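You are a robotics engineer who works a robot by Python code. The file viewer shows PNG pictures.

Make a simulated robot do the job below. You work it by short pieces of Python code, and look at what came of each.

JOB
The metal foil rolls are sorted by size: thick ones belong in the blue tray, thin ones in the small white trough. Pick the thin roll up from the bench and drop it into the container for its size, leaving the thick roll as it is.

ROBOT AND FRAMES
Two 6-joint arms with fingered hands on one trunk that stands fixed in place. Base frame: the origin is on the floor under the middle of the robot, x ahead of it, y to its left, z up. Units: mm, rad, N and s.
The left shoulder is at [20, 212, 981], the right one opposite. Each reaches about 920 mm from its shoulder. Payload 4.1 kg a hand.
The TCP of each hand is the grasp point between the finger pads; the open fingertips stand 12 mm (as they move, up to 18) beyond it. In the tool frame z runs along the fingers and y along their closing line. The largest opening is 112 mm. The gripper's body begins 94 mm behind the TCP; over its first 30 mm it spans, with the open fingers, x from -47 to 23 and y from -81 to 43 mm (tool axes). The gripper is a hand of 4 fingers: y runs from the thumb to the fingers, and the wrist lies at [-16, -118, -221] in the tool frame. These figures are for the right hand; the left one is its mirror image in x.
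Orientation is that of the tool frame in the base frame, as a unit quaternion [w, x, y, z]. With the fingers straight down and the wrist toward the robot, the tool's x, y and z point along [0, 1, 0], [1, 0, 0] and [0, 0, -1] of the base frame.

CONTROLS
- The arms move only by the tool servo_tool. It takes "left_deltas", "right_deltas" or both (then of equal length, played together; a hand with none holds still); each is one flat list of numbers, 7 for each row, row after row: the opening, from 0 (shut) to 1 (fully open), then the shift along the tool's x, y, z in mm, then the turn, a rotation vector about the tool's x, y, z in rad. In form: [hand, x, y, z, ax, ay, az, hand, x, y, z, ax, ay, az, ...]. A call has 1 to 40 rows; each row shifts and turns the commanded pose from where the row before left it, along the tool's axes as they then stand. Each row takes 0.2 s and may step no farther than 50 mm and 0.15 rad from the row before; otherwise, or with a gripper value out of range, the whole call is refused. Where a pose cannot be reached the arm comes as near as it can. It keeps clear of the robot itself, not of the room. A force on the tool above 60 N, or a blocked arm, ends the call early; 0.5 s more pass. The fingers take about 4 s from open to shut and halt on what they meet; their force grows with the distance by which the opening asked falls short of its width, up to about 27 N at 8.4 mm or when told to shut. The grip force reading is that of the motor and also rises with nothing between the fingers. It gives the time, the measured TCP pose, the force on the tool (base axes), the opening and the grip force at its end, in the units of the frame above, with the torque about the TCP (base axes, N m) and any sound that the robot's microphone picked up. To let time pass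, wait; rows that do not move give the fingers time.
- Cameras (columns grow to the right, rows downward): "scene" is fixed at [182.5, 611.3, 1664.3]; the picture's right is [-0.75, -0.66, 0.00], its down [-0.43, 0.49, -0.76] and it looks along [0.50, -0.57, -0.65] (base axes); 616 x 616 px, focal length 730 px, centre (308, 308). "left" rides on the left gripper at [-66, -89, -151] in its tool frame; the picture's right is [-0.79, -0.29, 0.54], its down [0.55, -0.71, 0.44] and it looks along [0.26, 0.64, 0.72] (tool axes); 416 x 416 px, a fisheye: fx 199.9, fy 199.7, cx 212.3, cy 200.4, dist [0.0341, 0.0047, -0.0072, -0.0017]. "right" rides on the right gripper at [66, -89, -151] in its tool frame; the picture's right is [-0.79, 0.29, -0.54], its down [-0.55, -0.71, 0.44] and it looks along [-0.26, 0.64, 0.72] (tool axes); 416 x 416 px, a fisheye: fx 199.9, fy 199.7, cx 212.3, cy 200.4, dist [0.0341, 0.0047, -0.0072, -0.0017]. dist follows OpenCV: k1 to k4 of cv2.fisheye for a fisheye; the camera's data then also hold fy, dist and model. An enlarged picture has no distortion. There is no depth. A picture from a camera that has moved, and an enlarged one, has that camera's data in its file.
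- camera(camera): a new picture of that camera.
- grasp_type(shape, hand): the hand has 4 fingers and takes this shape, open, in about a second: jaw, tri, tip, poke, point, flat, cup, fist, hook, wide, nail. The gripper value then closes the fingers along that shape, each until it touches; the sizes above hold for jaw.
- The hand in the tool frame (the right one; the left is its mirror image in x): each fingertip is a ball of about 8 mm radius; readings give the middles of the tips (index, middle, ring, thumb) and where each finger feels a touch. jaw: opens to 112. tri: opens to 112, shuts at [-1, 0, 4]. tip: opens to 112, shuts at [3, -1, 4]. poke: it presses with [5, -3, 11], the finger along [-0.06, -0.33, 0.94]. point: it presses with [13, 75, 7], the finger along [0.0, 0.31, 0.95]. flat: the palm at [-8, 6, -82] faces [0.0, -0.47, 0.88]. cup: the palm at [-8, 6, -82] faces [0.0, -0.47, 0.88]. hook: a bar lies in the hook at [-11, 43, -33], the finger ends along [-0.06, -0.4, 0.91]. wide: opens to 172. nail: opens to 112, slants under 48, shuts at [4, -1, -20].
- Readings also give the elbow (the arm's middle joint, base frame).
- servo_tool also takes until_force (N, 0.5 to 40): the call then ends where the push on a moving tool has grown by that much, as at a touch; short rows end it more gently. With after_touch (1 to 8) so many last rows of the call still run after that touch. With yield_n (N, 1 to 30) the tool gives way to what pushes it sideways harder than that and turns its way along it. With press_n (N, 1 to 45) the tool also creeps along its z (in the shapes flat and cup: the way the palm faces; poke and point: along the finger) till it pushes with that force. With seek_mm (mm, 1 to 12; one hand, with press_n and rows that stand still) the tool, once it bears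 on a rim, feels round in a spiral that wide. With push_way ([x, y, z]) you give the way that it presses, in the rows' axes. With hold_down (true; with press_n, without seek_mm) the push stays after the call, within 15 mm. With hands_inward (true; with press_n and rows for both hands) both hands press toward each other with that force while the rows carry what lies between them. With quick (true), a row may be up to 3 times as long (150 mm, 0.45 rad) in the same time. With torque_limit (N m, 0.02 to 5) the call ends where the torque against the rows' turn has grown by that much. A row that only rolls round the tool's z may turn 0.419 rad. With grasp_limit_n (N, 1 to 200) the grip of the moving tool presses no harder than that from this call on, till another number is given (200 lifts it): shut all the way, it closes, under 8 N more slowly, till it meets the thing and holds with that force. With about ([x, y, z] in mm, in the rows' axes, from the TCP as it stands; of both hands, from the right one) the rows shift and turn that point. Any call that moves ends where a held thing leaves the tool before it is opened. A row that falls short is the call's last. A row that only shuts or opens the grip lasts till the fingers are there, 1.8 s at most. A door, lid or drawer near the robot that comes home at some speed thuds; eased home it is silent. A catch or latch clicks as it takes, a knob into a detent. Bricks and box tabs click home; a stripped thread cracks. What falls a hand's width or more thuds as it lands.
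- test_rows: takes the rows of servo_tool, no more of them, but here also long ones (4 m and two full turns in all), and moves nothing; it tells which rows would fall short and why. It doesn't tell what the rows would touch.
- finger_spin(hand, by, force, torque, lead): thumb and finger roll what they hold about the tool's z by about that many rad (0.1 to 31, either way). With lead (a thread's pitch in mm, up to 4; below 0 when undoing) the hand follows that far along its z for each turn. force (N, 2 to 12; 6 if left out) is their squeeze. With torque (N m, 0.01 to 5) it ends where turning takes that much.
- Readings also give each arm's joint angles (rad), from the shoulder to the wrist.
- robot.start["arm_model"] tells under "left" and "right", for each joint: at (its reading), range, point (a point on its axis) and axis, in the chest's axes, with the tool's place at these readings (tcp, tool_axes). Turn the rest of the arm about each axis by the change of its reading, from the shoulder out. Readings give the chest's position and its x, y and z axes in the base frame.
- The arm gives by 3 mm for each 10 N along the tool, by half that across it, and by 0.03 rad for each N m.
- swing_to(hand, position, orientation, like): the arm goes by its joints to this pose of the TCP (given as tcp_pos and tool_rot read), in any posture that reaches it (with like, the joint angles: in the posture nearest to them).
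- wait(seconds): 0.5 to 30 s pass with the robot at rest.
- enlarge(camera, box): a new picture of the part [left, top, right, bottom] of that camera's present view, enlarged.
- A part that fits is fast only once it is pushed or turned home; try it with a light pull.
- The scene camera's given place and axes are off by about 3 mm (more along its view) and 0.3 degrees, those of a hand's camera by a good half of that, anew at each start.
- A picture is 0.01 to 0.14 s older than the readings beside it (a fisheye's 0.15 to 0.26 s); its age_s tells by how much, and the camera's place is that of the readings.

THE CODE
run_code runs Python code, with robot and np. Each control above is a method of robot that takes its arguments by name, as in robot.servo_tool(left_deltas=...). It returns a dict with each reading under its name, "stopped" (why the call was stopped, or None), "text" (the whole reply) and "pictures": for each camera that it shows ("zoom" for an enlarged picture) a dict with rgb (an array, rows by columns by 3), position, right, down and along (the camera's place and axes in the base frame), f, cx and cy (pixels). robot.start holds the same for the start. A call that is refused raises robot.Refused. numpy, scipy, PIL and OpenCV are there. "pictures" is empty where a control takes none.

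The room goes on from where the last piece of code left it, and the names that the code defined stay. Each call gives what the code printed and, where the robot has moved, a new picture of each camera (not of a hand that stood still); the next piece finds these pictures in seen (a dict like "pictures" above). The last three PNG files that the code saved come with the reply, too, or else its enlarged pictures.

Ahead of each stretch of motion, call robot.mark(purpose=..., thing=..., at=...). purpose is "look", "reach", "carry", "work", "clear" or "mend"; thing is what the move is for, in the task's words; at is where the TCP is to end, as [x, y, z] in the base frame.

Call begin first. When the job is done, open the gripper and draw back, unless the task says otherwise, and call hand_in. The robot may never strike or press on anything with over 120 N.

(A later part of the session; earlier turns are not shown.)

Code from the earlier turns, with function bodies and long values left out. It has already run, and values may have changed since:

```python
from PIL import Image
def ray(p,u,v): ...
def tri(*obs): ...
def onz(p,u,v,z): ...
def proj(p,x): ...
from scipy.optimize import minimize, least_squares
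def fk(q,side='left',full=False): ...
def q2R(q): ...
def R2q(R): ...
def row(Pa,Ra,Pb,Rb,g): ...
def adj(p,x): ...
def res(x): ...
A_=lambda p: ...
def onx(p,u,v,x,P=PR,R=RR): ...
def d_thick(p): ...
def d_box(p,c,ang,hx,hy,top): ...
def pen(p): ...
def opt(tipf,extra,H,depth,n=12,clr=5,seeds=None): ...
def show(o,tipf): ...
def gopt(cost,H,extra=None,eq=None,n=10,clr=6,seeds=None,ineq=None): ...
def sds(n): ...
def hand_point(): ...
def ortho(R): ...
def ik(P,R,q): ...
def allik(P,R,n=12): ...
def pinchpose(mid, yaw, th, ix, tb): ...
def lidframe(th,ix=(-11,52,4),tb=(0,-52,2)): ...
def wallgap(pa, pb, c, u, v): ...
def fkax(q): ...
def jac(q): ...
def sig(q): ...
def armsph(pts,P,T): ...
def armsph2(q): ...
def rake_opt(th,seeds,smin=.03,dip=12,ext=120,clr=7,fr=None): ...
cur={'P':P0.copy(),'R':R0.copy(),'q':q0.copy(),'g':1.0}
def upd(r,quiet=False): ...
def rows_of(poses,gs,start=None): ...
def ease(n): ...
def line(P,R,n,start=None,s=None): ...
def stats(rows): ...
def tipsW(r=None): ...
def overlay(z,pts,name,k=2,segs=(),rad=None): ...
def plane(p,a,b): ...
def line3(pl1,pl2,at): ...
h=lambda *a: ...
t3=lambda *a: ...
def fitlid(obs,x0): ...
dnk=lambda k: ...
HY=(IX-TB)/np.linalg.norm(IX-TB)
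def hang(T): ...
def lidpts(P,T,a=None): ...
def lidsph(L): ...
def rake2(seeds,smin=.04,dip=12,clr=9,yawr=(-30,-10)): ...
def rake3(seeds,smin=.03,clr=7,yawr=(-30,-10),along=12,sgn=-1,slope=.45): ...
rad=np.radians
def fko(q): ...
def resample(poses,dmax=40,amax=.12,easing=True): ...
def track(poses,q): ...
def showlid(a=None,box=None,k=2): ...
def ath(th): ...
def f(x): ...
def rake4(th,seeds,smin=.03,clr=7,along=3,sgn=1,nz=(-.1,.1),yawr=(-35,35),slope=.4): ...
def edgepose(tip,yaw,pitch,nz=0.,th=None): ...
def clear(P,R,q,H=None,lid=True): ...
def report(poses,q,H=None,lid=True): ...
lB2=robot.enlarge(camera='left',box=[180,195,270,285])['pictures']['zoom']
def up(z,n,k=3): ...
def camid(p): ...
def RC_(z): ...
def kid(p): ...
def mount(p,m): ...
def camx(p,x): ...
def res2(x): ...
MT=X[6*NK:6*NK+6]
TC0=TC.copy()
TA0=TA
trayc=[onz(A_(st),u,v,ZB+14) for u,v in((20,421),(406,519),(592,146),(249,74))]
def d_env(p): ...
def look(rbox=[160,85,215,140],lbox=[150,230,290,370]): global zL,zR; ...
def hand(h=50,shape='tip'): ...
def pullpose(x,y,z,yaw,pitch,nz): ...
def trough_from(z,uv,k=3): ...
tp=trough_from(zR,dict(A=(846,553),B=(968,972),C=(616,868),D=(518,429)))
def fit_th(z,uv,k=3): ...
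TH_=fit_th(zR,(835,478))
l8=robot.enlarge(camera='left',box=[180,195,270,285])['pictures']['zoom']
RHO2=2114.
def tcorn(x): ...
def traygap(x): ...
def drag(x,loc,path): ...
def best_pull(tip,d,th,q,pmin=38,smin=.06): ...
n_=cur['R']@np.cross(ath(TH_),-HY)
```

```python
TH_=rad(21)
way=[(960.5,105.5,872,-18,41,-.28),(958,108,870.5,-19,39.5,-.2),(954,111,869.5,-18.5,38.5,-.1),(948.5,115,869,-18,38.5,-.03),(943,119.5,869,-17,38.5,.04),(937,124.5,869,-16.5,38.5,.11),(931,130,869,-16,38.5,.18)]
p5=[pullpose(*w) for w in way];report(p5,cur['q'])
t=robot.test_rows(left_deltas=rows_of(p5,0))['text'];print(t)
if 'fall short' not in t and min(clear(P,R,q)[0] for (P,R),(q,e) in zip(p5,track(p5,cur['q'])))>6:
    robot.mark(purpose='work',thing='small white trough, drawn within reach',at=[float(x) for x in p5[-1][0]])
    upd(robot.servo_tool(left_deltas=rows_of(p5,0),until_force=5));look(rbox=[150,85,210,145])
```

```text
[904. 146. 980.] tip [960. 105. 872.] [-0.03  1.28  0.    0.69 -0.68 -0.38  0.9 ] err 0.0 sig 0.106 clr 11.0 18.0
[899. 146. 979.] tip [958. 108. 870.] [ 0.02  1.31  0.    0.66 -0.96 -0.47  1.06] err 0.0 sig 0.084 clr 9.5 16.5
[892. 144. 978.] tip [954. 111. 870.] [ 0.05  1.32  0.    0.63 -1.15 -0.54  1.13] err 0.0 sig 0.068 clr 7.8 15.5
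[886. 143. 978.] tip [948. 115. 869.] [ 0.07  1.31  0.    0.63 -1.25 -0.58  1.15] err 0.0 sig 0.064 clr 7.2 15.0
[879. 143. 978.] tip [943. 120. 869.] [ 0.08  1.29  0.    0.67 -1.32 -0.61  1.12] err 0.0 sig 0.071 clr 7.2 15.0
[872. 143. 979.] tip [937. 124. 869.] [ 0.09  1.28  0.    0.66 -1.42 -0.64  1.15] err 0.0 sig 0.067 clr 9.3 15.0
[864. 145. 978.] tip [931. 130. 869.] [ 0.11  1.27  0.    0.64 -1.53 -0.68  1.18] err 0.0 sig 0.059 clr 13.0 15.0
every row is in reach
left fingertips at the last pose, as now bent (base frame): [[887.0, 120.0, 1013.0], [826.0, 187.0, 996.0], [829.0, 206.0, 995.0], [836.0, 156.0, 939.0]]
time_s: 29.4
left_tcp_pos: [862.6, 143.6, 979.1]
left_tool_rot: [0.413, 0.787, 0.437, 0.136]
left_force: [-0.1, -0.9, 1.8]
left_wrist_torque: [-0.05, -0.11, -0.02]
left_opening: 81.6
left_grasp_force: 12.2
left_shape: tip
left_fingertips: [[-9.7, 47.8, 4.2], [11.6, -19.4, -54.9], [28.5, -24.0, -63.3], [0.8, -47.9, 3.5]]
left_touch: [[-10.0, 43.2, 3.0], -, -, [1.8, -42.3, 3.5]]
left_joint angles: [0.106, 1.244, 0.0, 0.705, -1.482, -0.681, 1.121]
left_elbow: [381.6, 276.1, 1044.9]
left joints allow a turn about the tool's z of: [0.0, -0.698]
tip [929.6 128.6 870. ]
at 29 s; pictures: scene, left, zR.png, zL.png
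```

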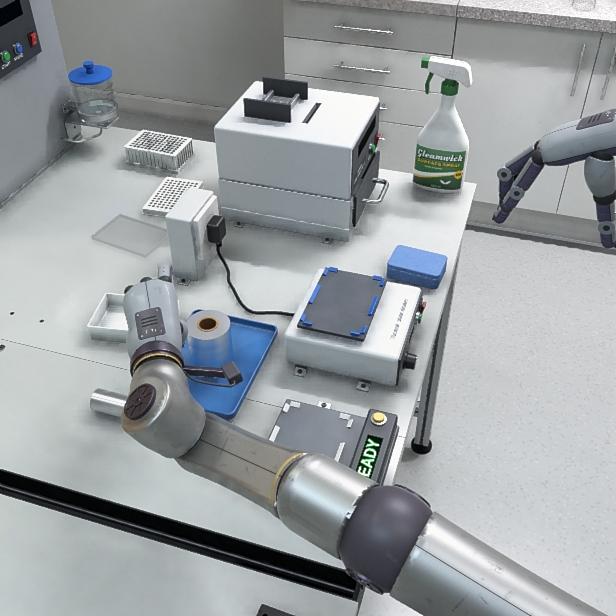

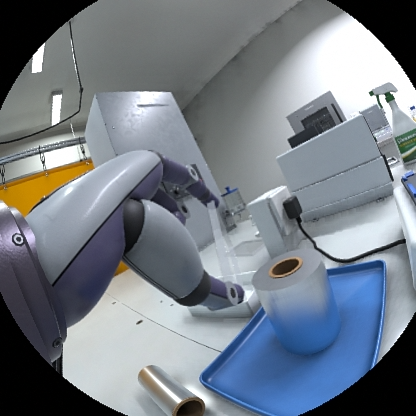

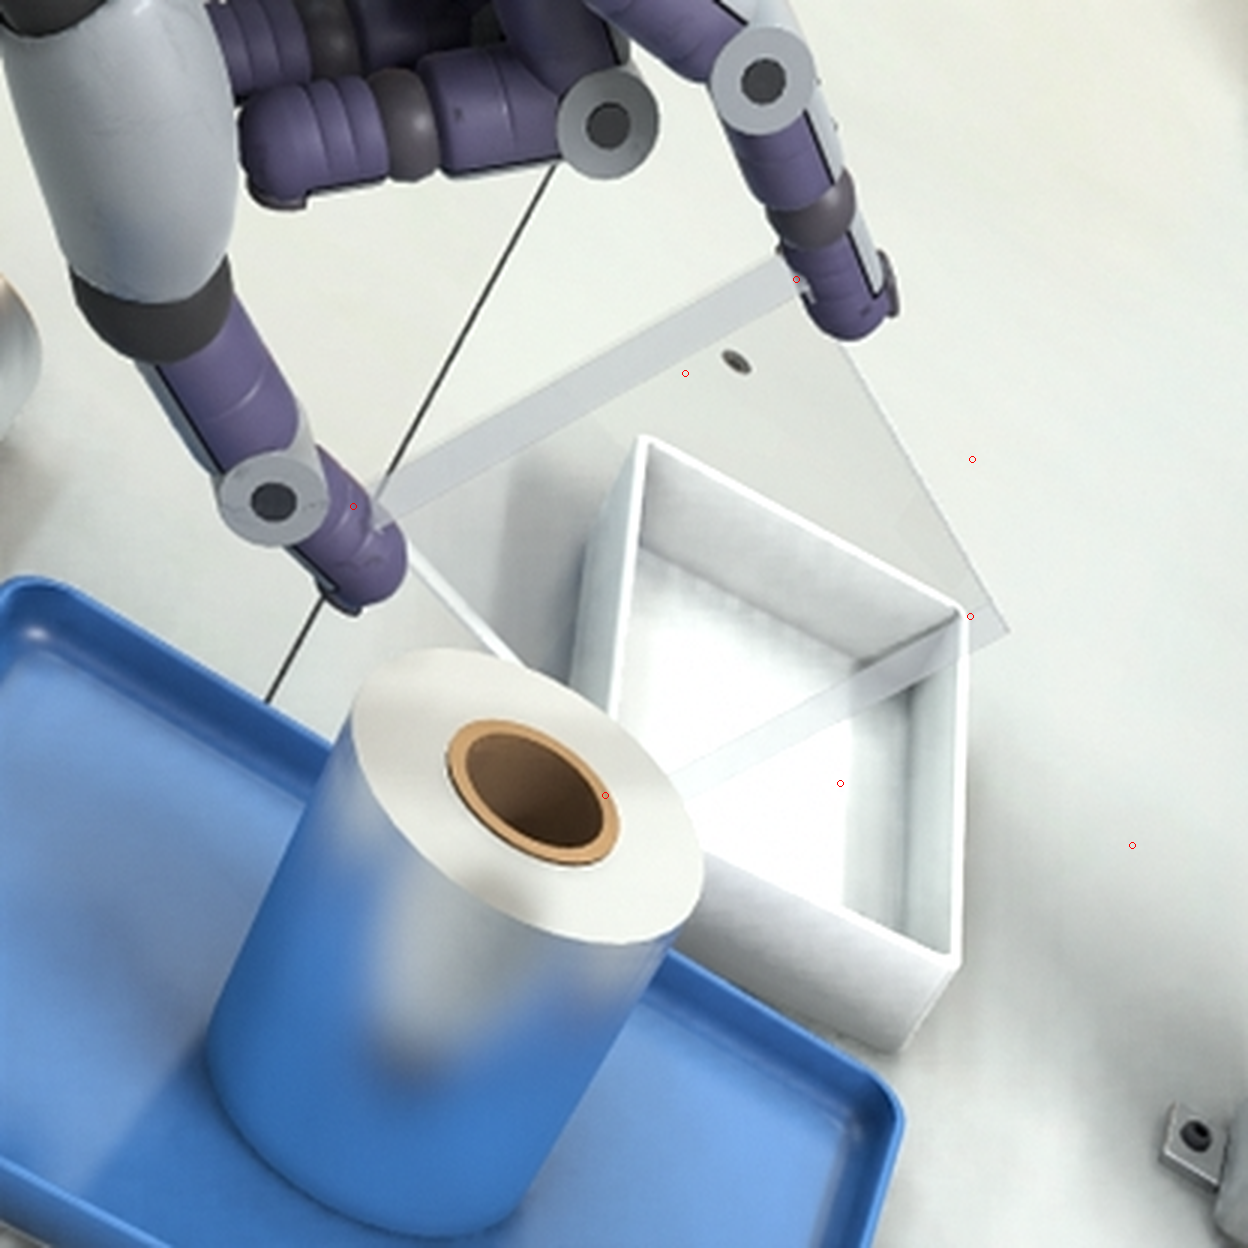

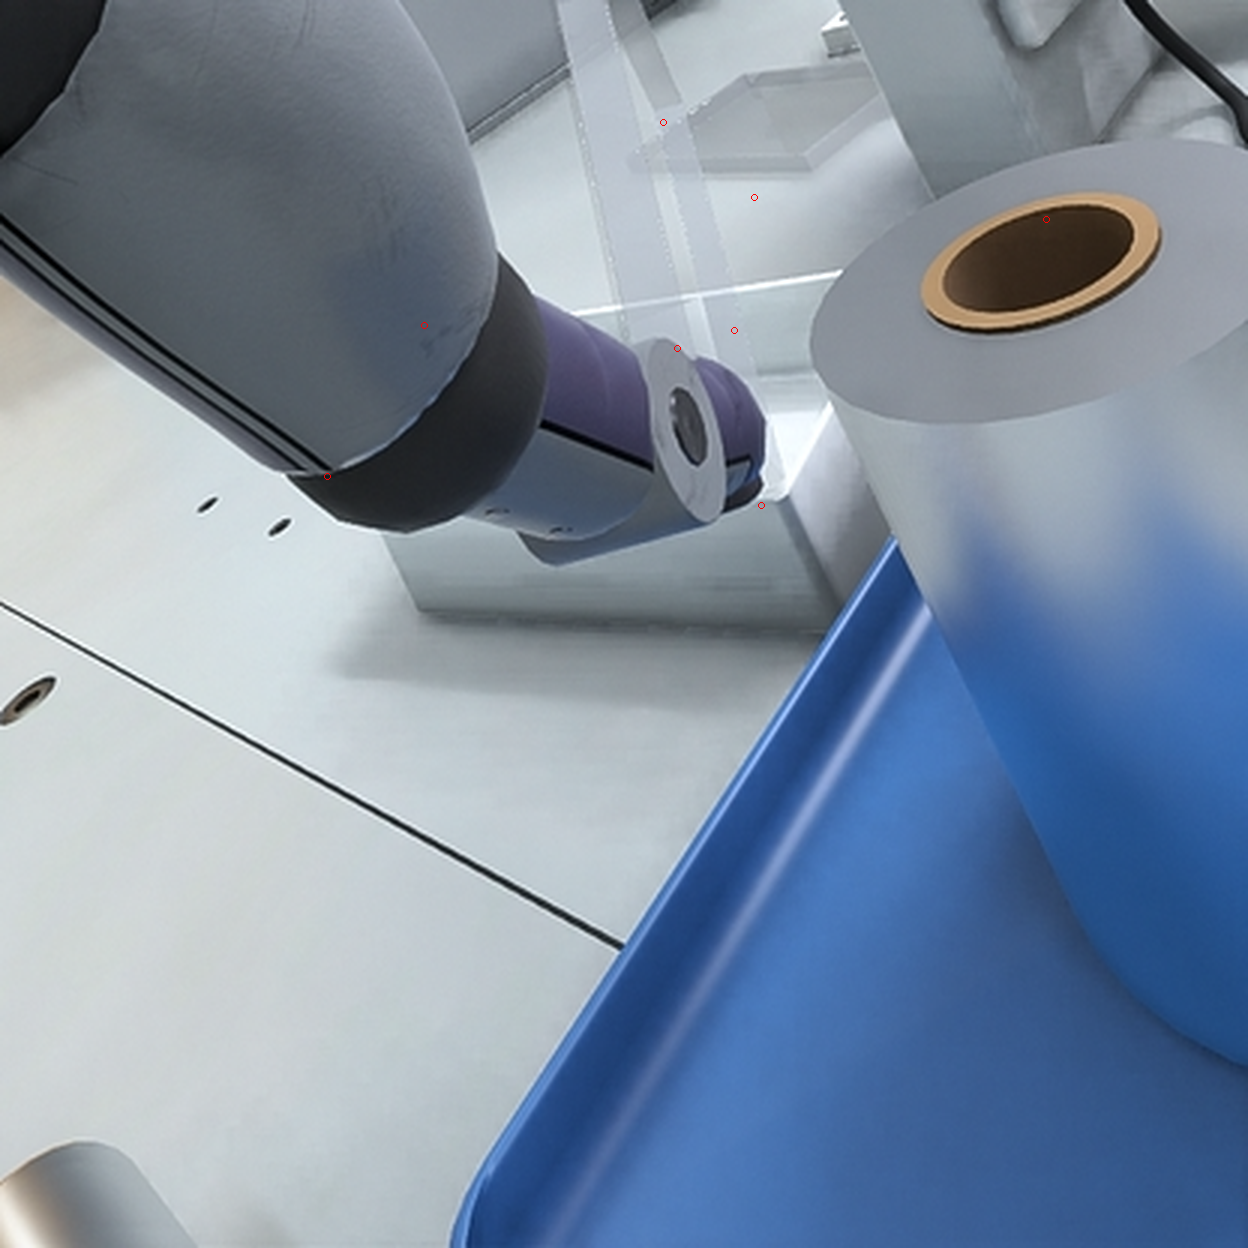

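```python
tp1=tp
tp=trough_from(zR,dict(A=(965,613),B=(957,963),D=(645,438)));print(tcorn(tp),traygap(tp))
TH_=fit_th(zR,(1000,617));print(lidpts(cur['P'],cur['R'],ath(TH_)).round(1))
print(onz(mount(zL,MT),781/3,499/3,TC0[2]))
l9=robot.enlarge(camera='left',box=[180,195,270,285])['pictures']['zoom']
Image.fromarray(np.hstack([l8['rgb'],l9['rgb']])).resize((1664,832),Image.LANCZOS).save('cmp.png')
l10=robot.enlarge(camera='left',box=[215,270,285,340])['pictures']['zoom'];up(l10,'l10.png',2)
for a in(-57,-40,-25,-10):
    for d,s in((130,25),(125,40),(135,25)):
        x,c,g=drag(tp,(a,-40),[(d,s)]);print(a,d,s,'start',drag(tp,(a,-40),[])[1].round(),'centre',x[:2].round(),'yaw',np.degrees(x[2]).round(),'contact',c.round(),'gap',round(g,1))
```

```text
{'A': [1064.2, 122.7], 'B': [962.2, 55.5], 'D': [1019.1, 191.3]} centre [990.3 123. ] yaw 33.7 res 1.3 | moved 57.5 turned -20.4
{'A': array([1066.38399839,  123.25124136]), 'B': array([960.70278013,  52.82056547]), 'C': array([914.11871104, 122.71995393]), 'D': array([1019.7999293 ,  193.15062982])} 12.225373055157078
theta 19.8 [-24.8  10. ]
[[ 928.6  126.4  869.6]
 [ 833.3  156.4  949.1]
 [ 877.6  123.6 1014.6]
 [ 972.9   93.7  935.1]]
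[906.2 129.1 880.5]
-57 130 25 start [921. 125.] centre [973. 130.] yaw 24.0 contact [905. 144.] gap 5.4
-57 125 40 start [921. 125.] centre [964. 136.] yaw 17.0 contact [898. 157.] gap -4.0
-57 135 25 start [921. 125.] centre [971. 130.] yaw 25.0 contact [903. 142.] gap 3.3
-40 130 25 start [935. 134.] centre [972. 134.] yaw 25.0 contact [919. 153.] gap 5.1
-40 125 40 start [935. 134.] centre [963. 142.] yaw 19.0 contact [912. 167.] gap -1.6
-40 135 25 start [935. 134.] centre [971. 133.] yaw 26.0 contact [917. 152.] gap 3.0
-25 130 25 start [947. 142.] centre [972. 138.] yaw 28.0 contact [931. 162.] gap 4.8
-25 125 40 start [947. 142.] centre [963. 148.] yaw 23.0 contact [924. 175.] gap 3.5
-25 135 25 start [947. 142.] centre [971. 137.] yaw 29.0 contact [930. 160.] gap 2.8
-10 130 25 start [960. 151.] centre [973. 141.] yaw 32.0 contact [944. 170.] gap 4.9
-10 125 40 start [960. 151.] centre [965. 153.] yaw 29.0 contact [937. 183.] gap 3.8
-10 135 25 start [960. 151.] centre [972. 140.] yaw 33.0 contact [942. 168.] gap 3.0
at 29 s; pictures: cmp.png, l10.png
```

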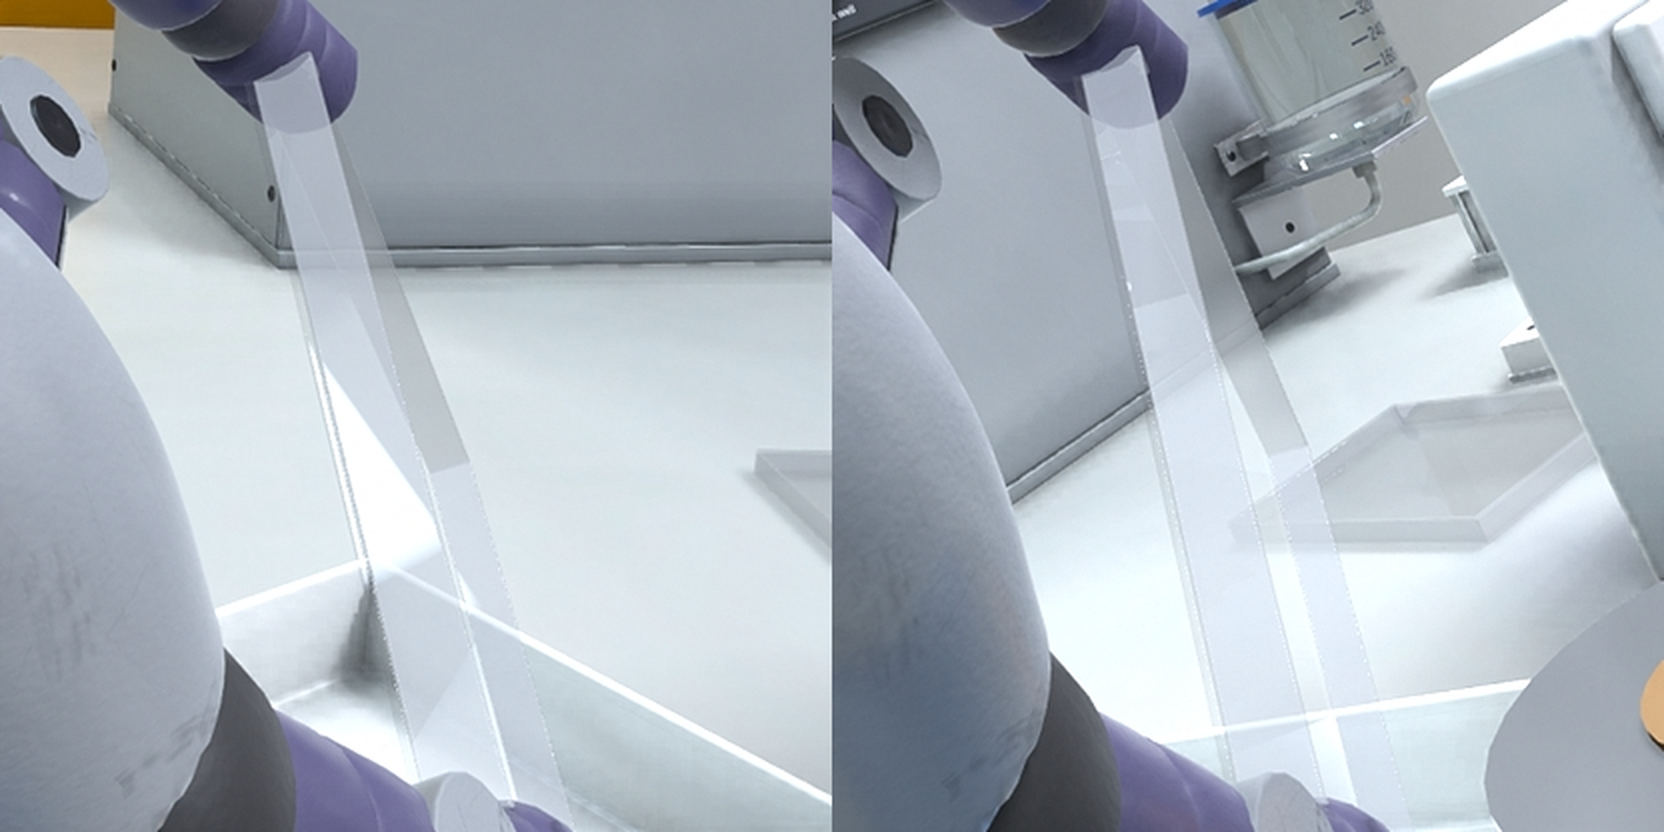

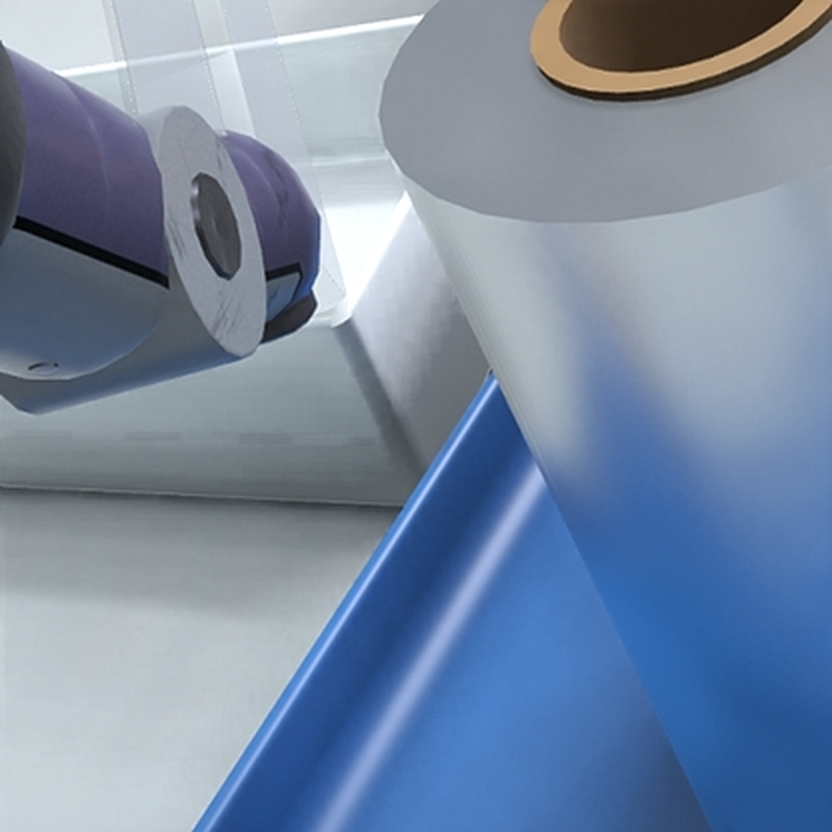

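```python
def best_pull(tip,d,th,q,pmin=36,smin=.06,nzmax=.45):
    at=ath(th);nt=np.cross(at,-HY);F=np.array([-np.cos(rad(d)),-np.sin(rad(d)),-.15])
    def ineq(P,T,x):
        L=lidpts(P,T,at);s=armsph2(x)
        return [(sig(x)-smin)*1000,*(d_env(s[:,:3])-s[:,3]-15),*(d_thick(lidsph(L))-12),(-(T@at)[2]-np.sin(rad(pmin)))*100,(nzmax-(T@nt)[2])*100]
    o=gopt(lambda P,T,x:100*((T@nt)@F)**2+2*np.sum((x-q)**2),hand(50),eq=lambda P,T:lidpts(P,T,at)[0]-tip,ineq=ineq,seeds=[q],n=1,clr=9)
    if not o: print(tip,'none');return q
    q=o[0][1];P,T=fk(q);a=T@at
    print(tip,q.round(2),'yaw',np.degrees(np.arctan2(a[1],a[0])).round(1),'pitch',np.degrees(-np.arcsin(a[2])).round(1),'nz',(T@nt)[2].round(2),'load',((T@nt)@F).round(2),'P',P.round())
    return q
n_=cur['R']@np.cross(ath(TH_),-HY);print('now',n_@[.9,-.44,-.15])
q=cur['q'].copy()
for s in(0,12,25,42):
    q=best_pull(np.array([968+s*np.cos(rad(125)),143+s*np.sin(rad(125)),869]).round(),125,TH_,q)
```

```text
now -0.041636666903663556
[968. 143. 869.] [ 0.02  1.29  0.    0.65 -1.29 -0.47  0.83] yaw -2.4 pitch 36.0 nz 0.32 load -0.64 P [894. 135. 974.]
[961. 153. 869.] [ 0.02  1.25  0.    0.7  -1.45 -0.45  0.83] yaw 1.5 pitch 36.0 nz 0.45 load -0.58 P [886. 132. 972.]
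[954. 163. 869.] [ 0.07  1.24  0.    0.69 -1.56 -0.53  0.92] yaw -1.3 pitch 36.0 nz 0.45 load -0.54 P [878. 146. 972.]
[944. 177. 869.] [ 0.12  1.23  0.    0.67 -1.65 -0.63  0.99] yaw -4.4 pitch 36.0 nz 0.45 load -0.5 P [867. 164. 972.]
at 29 s; pictures: none, as the robot has not moved
```

```python
TH_=rad(20)
way=[(935,127,873,-13,38,.2),(948,132,873,-8,37,.24),(962,138,871.5,-3.5,36,.28),(969,141.5,869.5,-1.5,36,.31),(966,146.5,869,0,36,.36),(962,152,869,1.5,36,.42),(958,158,869,1,36,.44),(954,163.5,869,0,36,.44)]
p6=[pullpose(*w) for w in way];report(p6,cur['q'])
t=robot.test_rows(left_deltas=rows_of(p6,0))['text'];print(t)
if 'fall short' not in t and min(clear(P,R,q)[0] for (P,R),(q,e) in zip(p6,track(p6,cur['q'])))>6:
    robot.mark(purpose='work',thing='small white trough, drawn within reach',at=[float(x) for x in p6[-1][0]])
    upd(robot.servo_tool(left_deltas=rows_of(p6,0),until_force=5));look(rbox=[150,85,210,145],lbox=[170,190,300,320])
```

```text
[866. 137. 982.] tip [935. 127. 873.] [ 0.07  1.2   0.    0.81 -1.33 -0.61  0.94] err 0.0 sig 0.104 clr 6.6 19.0
[876. 135. 980.] tip [948. 132. 873.] [ 0.03  1.2   0.    0.82 -1.21 -0.55  0.8 ] err 0.0 sig 0.106 clr 6.9 19.0
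[888. 133. 977.] tip [962. 138. 872.] [ 0.01  1.24  0.    0.76 -1.14 -0.49  0.71] err 0.0 sig 0.094 clr 7.0 17.5
[895. 132. 975.] tip [969. 142. 870.] [ 0.01  1.28  0.    0.67 -1.22 -0.45  0.78] err 0.0 sig 0.067 clr 7.0 15.5
[892. 132. 974.] tip [966. 146. 869.] [ 0.01  1.26  0.    0.7  -1.26 -0.45  0.75] err 0.0 sig 0.071 clr 7.7 15.0
[888. 133. 973.] tip [962. 152. 869.] [ 0.01  1.24  0.    0.73 -1.34 -0.44  0.76] err 0.0 sig 0.07 clr 9.2 15.0
[883. 138. 972.] tip [958. 158. 869.] [ 0.03  1.23  0.    0.74 -1.41 -0.47  0.8 ] err 0.0 sig 0.071 clr 14.8 15.0
[879. 145. 972.] tip [954. 164. 869.] [ 0.05  1.21  0.    0.76 -1.43 -0.5   0.8 ] err 0.0 sig 0.077 clr 21.4 15.0
every row is in reach
left fingertips at the last pose, as now bent (base frame): [[903.0, 114.0, 1001.0], [837.0, 180.0, 996.0], [838.0, 198.0, 1001.0], [855.0, 166.0, 935.0]]
time_s: 32.3
left_tcp_pos: [877.8, 144.9, 972.2]
left_tool_rot: [0.312, 0.812, 0.429, 0.245]
left_force: [0.6, -0.7, 0.2]
left_wrist_torque: [-0.01, -0.01, -0.01]
left_opening: 81.5
left_grasp_force: 12.4
left_shape: tip
left_fingertips: [[-9.7, 47.8, 4.2], [11.6, -19.4, -54.9], [28.5, -24.0, -63.3], [-0.2, -48.2, 3.5]]
left_touch: [[-10.6, 42.5, 1.7], -, -, [-0.1, -41.3, 3.5]]
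left_joint angles: [0.045, 1.201, 0.0, 0.777, -1.417, -0.496, 0.794]
left_elbow: [380.8, 262.3, 1068.8]
left joints allow a turn about the tool's z of: [0.0, -0.349]
tip [952.8 163.8 869. ]
at 32 s; pictures: scene, left, zR.png, zL.png
```

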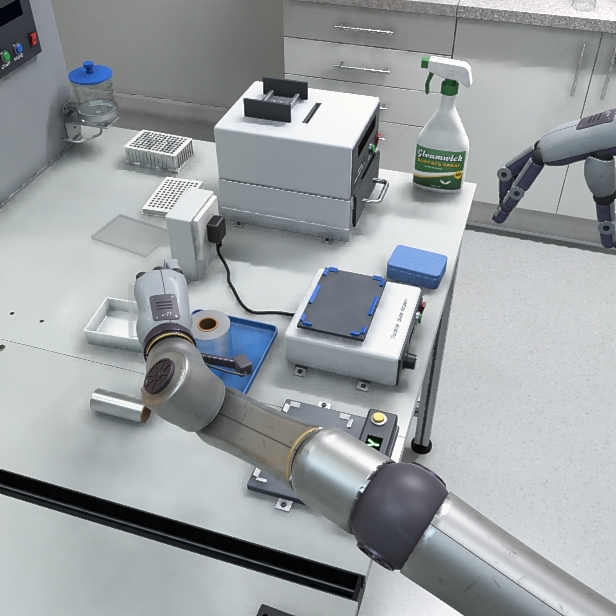

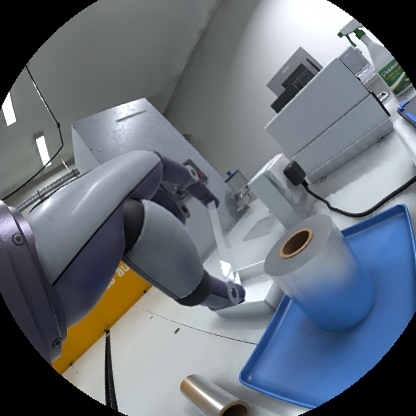

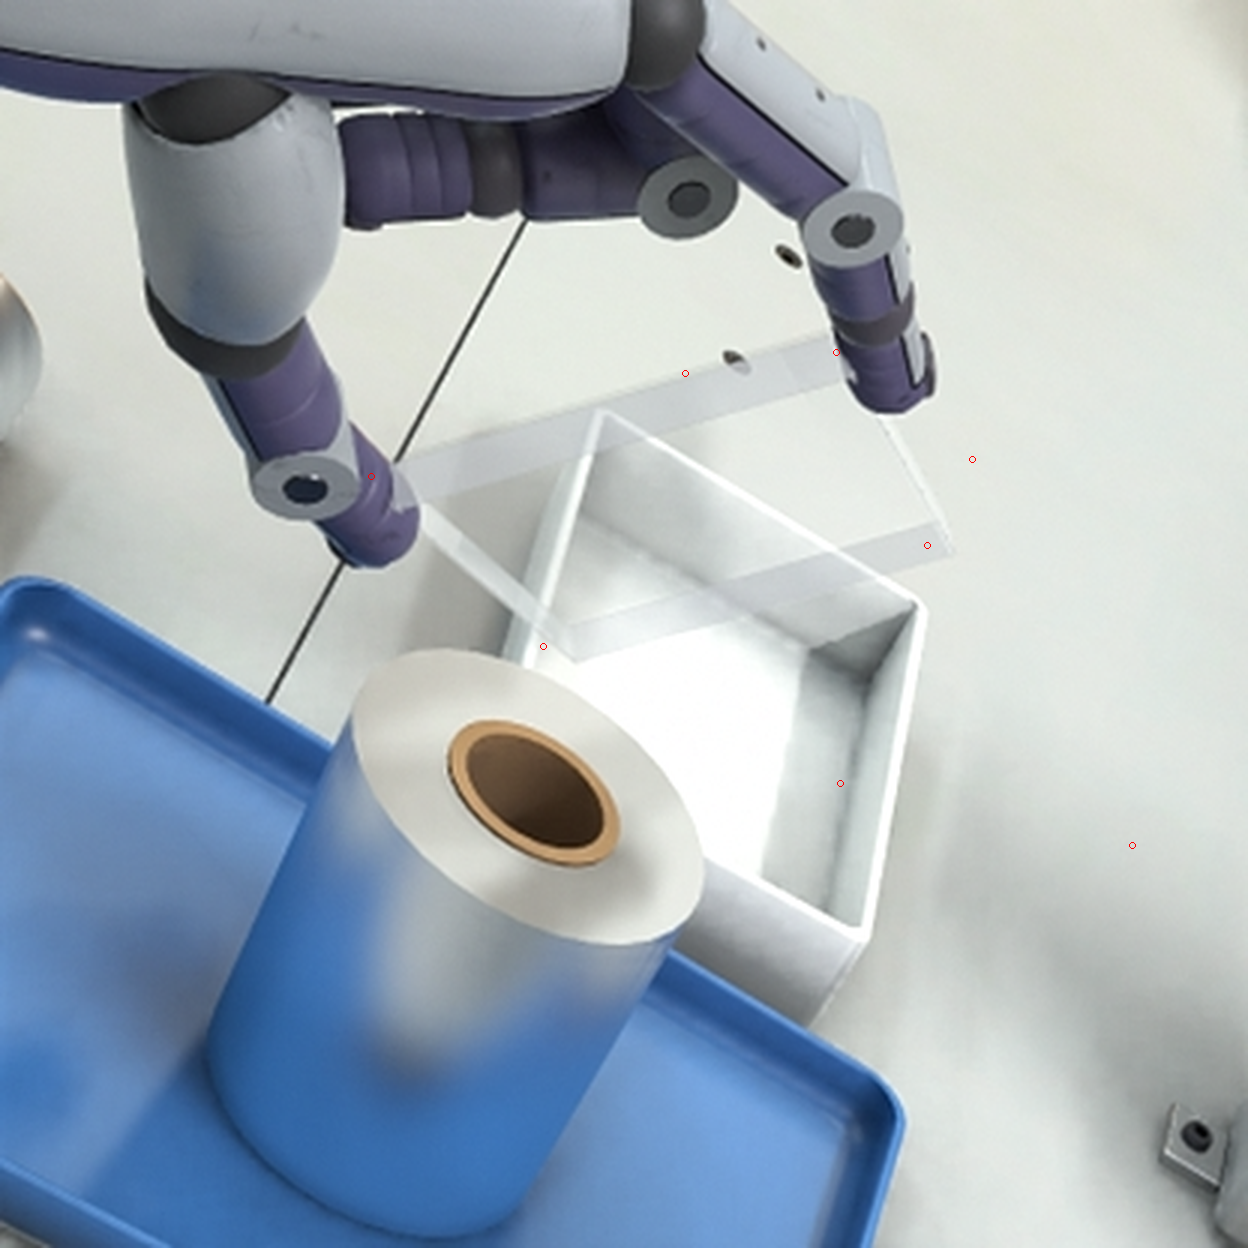

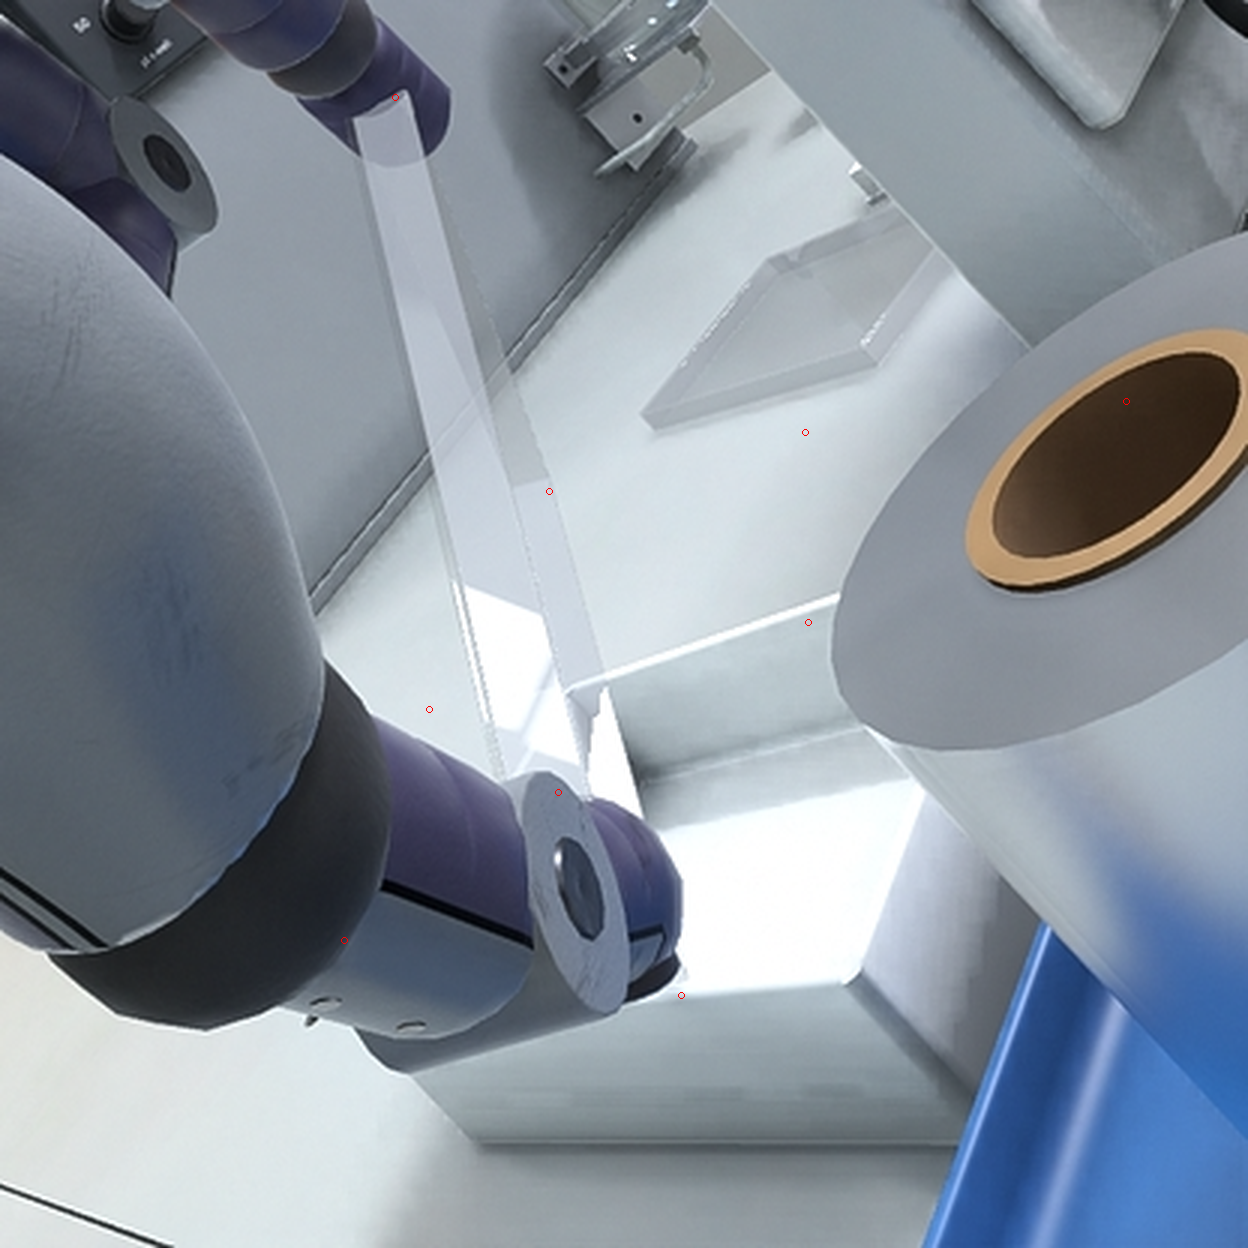

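```python
tp2=tp
tp=trough_from(zR,dict(A=(922,606),B=(865,936),D=(603,412)));print(tcorn(tp),traygap(tp))
for a in(-15,0,10):
    for d,s in((125,18),(120,25),(130,20)):
        x,c,g=drag(tp,(a,-40),[(d,s)]);print(a,d,s,'start',drag(tp,(a,-40),[])[1].round(),'centre',x[:2].round(),'yaw',np.degrees(x[2]).round(),'contact',c.round(),'gap',round(g,1))
for th in(32,40):
  a=np.array([np.sin(rad(th)),0,np.cos(rad(th))]);c=np.array([-4,0,4])+a*28
  ex=np.array([list(c+a*s)+[17] for s in(-30,-10,10,30)])
  for cx,cy in((950,150),(950,160),(950,170),(945,160),(945,170),(940,170)):
    o=gopt(lambda P,T,x:(P+T@c)[2]+30*abs(np.arctan2((T@a)[1],(T@a)[0])-.5)**2+100*(T@a)[2]**2,hand(28),ex,eq=lambda P,T:(P+T@c)[:2]-[cx,cy],n=2,seeds=[np.array([-.04,1.51,0,.34,-.98,-.32,.06]),np.array([0,1.45,0,.5,-1.4,-.3,.5])],ineq=lambda P,T,x:[(P+T@c)[2]-900,(sig(x)-.03)*1000],clr=8)
    if o: P,T=fk(o[0][1]);print('drop',th,(P+T@c).round(),'axis',(T@a).round(2),o[0][1].round(2),T.T.round(2).tolist())
```

```text
{'A': [1052.9, 128.9], 'B': [945.2, 71.1], 'D': [1014.3, 200.4]} centre [979.3 135.6] yaw 28.4 res 1.4 | moved 68.5 turned -25.7
{'A': array([1055.14418509,  128.87153609]), 'B': array([943.47022506,  68.39074037]), 'C': array([903.46717907, 142.25383204]), 'D': array([1015.1411391 ,  202.73462776])} 10.221215801719941
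-15 125 18 start [947. 164.] centre [968. 149.] yaw 26.0 contact [937. 178.] gap 6.6
-15 120 25 start [947. 164.] centre [965. 155.] yaw 24.0 contact [935. 185.] gap 7.3
-15 130 20 start [947. 164.] centre [966. 150.] yaw 27.0 contact [934. 179.] gap 4.5
0 125 18 start [960. 171.] centre [970. 151.] yaw 30.0 contact [950. 185.] gap 6.7
0 120 25 start [960. 171.] centre [967. 157.] yaw 29.0 contact [948. 192.] gap 7.4
0 130 20 start [960. 171.] centre [968. 152.] yaw 31.0 contact [947. 186.] gap 4.7
10 125 18 start [969. 175.] centre [971. 151.] yaw 32.0 contact [959. 190.] gap 7.0
10 120 25 start [969. 175.] centre [969. 158.] yaw 32.0 contact [957. 197.] gap 7.8
10 130 20 start [969. 175.] centre [970. 152.] yaw 33.0 contact [956. 191.] gap 5.2
drop 32 [950. 150. 932.] axis [ 0.89  0.43 -0.12] [-0.03  1.44  0.    0.47 -1.01 -0.37  0.  ] [[0.3, 0.76, 0.57], [0.4, -0.65, 0.65], [0.87, 0.03, -0.5]]
drop 32 [950. 160. 900.] axis [ 0.85  0.44 -0.3 ] [-0.03  1.51  0.    0.4  -0.7  -0.39  0.02] [[0.24, 0.93, 0.29], [0.47, -0.37, 0.8], [0.85, -0.06, -0.53]]
drop 32 [950. 170. 900.] axis [ 0.87  0.46 -0.18] [-0.01  1.48  0.    0.44 -0.9  -0.37 -0.02] [[0.28, 0.82, 0.5], [0.45, -0.57, 0.69], [0.85, 0.03, -0.53]]
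drop 32 [945. 160. 900.] axis [ 0.9   0.4  -0.17] [ 0.01  1.46  0.    0.48 -1.11 -0.42  0.12] [[0.35, 0.78, 0.53], [0.41, -0.63, 0.66], [0.84, -0.01, -0.54]]
drop 32 [945. 170. 900.] axis [ 0.88  0.45 -0.14] [-0.    1.42  0.    0.52 -1.21 -0.31  0.08] [[0.35, 0.68, 0.64], [0.45, -0.72, 0.53], [0.82, 0.1, -0.56]]
drop 32 [940. 170. 900.] axis [ 0.93  0.35 -0.09] [ 0.05  1.43  0.    0.56 -1.17 -0.52  0.04] [[0.36, 0.7, 0.62], [0.33, -0.72, 0.62], [0.87, -0.02, -0.49]]
drop 40 [950. 150. 942.] axis [ 0.85  0.53 -0.01] [-0.05  1.44  0.    0.46 -0.97 -0.34 -0.04] [[0.28, 0.77, 0.57], [0.41, -0.64, 0.65], [0.87, 0.05, -0.49]]
drop 40 [950. 160. 922.] axis [ 0.84  0.53 -0.05] [-0.02  1.49  0.    0.43 -0.86 -0.43 -0.05] [[0.26, 0.83, 0.49], [0.39, -0.56, 0.73], [0.88, -0.0, -0.47]]
drop 40 [950. 170. 902.] axis [ 0.79  0.58 -0.2 ] [-0.04  1.51  0.    0.39 -0.63 -0.37 -0.07] [[0.22, 0.92, 0.31], [0.48, -0.38, 0.79], [0.85, -0.02, -0.52]]
drop 40 [945. 160. 900.] axis [ 0.85  0.5  -0.15] [ 0.    1.49  0.    0.45 -0.95 -0.45  0.13] [[0.32, 0.86, 0.39], [0.43, -0.5, 0.75], [0.85, -0.07, -0.53]]
drop 40 [945. 170. 900.] axis [ 0.85  0.53 -0.07] [-0.    1.45  0.    0.49 -1.12 -0.34  0.1 ] [[0.34, 0.76, 0.56], [0.46, -0.65, 0.61], [0.82, 0.05, -0.56]]
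drop 40 [940. 170. 900.] axis [ 0.9   0.44 -0.02] [ 0.05  1.46  0.    0.5  -1.21 -0.5   0.15] [[0.37, 0.73, 0.57], [0.35, -0.68, 0.64], [0.86, -0.04, -0.51]]
at 32 s; pictures: none, as the robot has not moved
```

```python
way=[(958.5,164.5,870,1.5,36,.44),(963,167,869.5,3,36,.43),(960,173,869,2.5,36,.44),(956,179.5,869,1.5,36,.44),(952,186,869,0.5,36,.44),(948.5,191.5,869,0,36,.44)]
p7=[pullpose(*w) for w in way];report(p7,cur['q'])
t=robot.test_rows(left_deltas=rows_of(p7,0))['text'];print(t)
if 'fall short' not in t:
    robot.mark(purpose='work',thing='small white trough, drawn within reach',at=[float(x) for x in p7[-1][0]])
    upd(robot.servo_tool(left_deltas=rows_of(p7,0),until_force=5));look(rbox=[150,80,210,140],lbox=[150,240,300,410])
```

```text
[884. 144. 973.] tip [958. 164. 870.] [ 0.04  1.22  0.    0.74 -1.41 -0.47  0.8 ] err 0.0 sig 0.071 clr 20.1 16.0
[889. 145. 973.] tip [963. 167. 870.] [ 0.02  1.23  0.    0.73 -1.34 -0.43  0.76] err 0.0 sig 0.069 clr 19.9 15.5
[886. 151. 972.] tip [960. 173. 869.] [ 0.04  1.22  0.    0.74 -1.39 -0.46  0.78] err 0.0 sig 0.071 clr 25.9 15.0
[881. 159. 972.] tip [956. 180. 869.] [ 0.06  1.21  0.    0.76 -1.41 -0.49  0.79] err 0.0 sig 0.077 clr 33.7 15.0
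[877. 167. 972.] tip [952. 186. 869.] [ 0.08  1.19  0.    0.78 -1.44 -0.52  0.81] err 0.0 sig 0.081 clr 41.8 15.0
[873. 173. 972.] tip [948. 192. 869.] [ 0.09  1.18  0.    0.8  -1.44 -0.54  0.8 ] err 0.0 sig 0.087 clr 48.3 15.0
every row is in reach
left fingertips at the last pose, as now bent (base frame): [[898.0, 142.0, 1001.0], [833.0, 208.0, 996.0], [834.0, 226.0, 1001.0], [850.0, 194.0, 935.0]]
time_s: 34.5
left_tcp_pos: [874.3, 171.8, 971.9]
left_tool_rot: [0.311, 0.813, 0.427, 0.245]
left_force: [0.5, 0.0, -0.9]
left_wrist_torque: [0.01, 0.01, 0.0]
left_opening: 81.5
left_grasp_force: 12.0
left_shape: tip
left_fingertips: [[-9.7, 47.8, 4.2], [11.6, -19.4, -54.9], [28.5, -24.0, -63.3], [-0.2, -48.2, 3.5]]
left_touch: [[-9.8, 43.2, 3.0], -, -, [0.5, -42.0, 3.3]]
left_joint angles: [0.089, 1.18, 0.0, 0.796, -1.449, -0.534, 0.81]
left_elbow: [376.9, 279.6, 1072.9]
left joints allow a turn about the tool's z of: [0.0, -0.349]
tip [949.3 190.8 868.7]
at 35 s; pictures: scene, left, zR.png, zL.png
```

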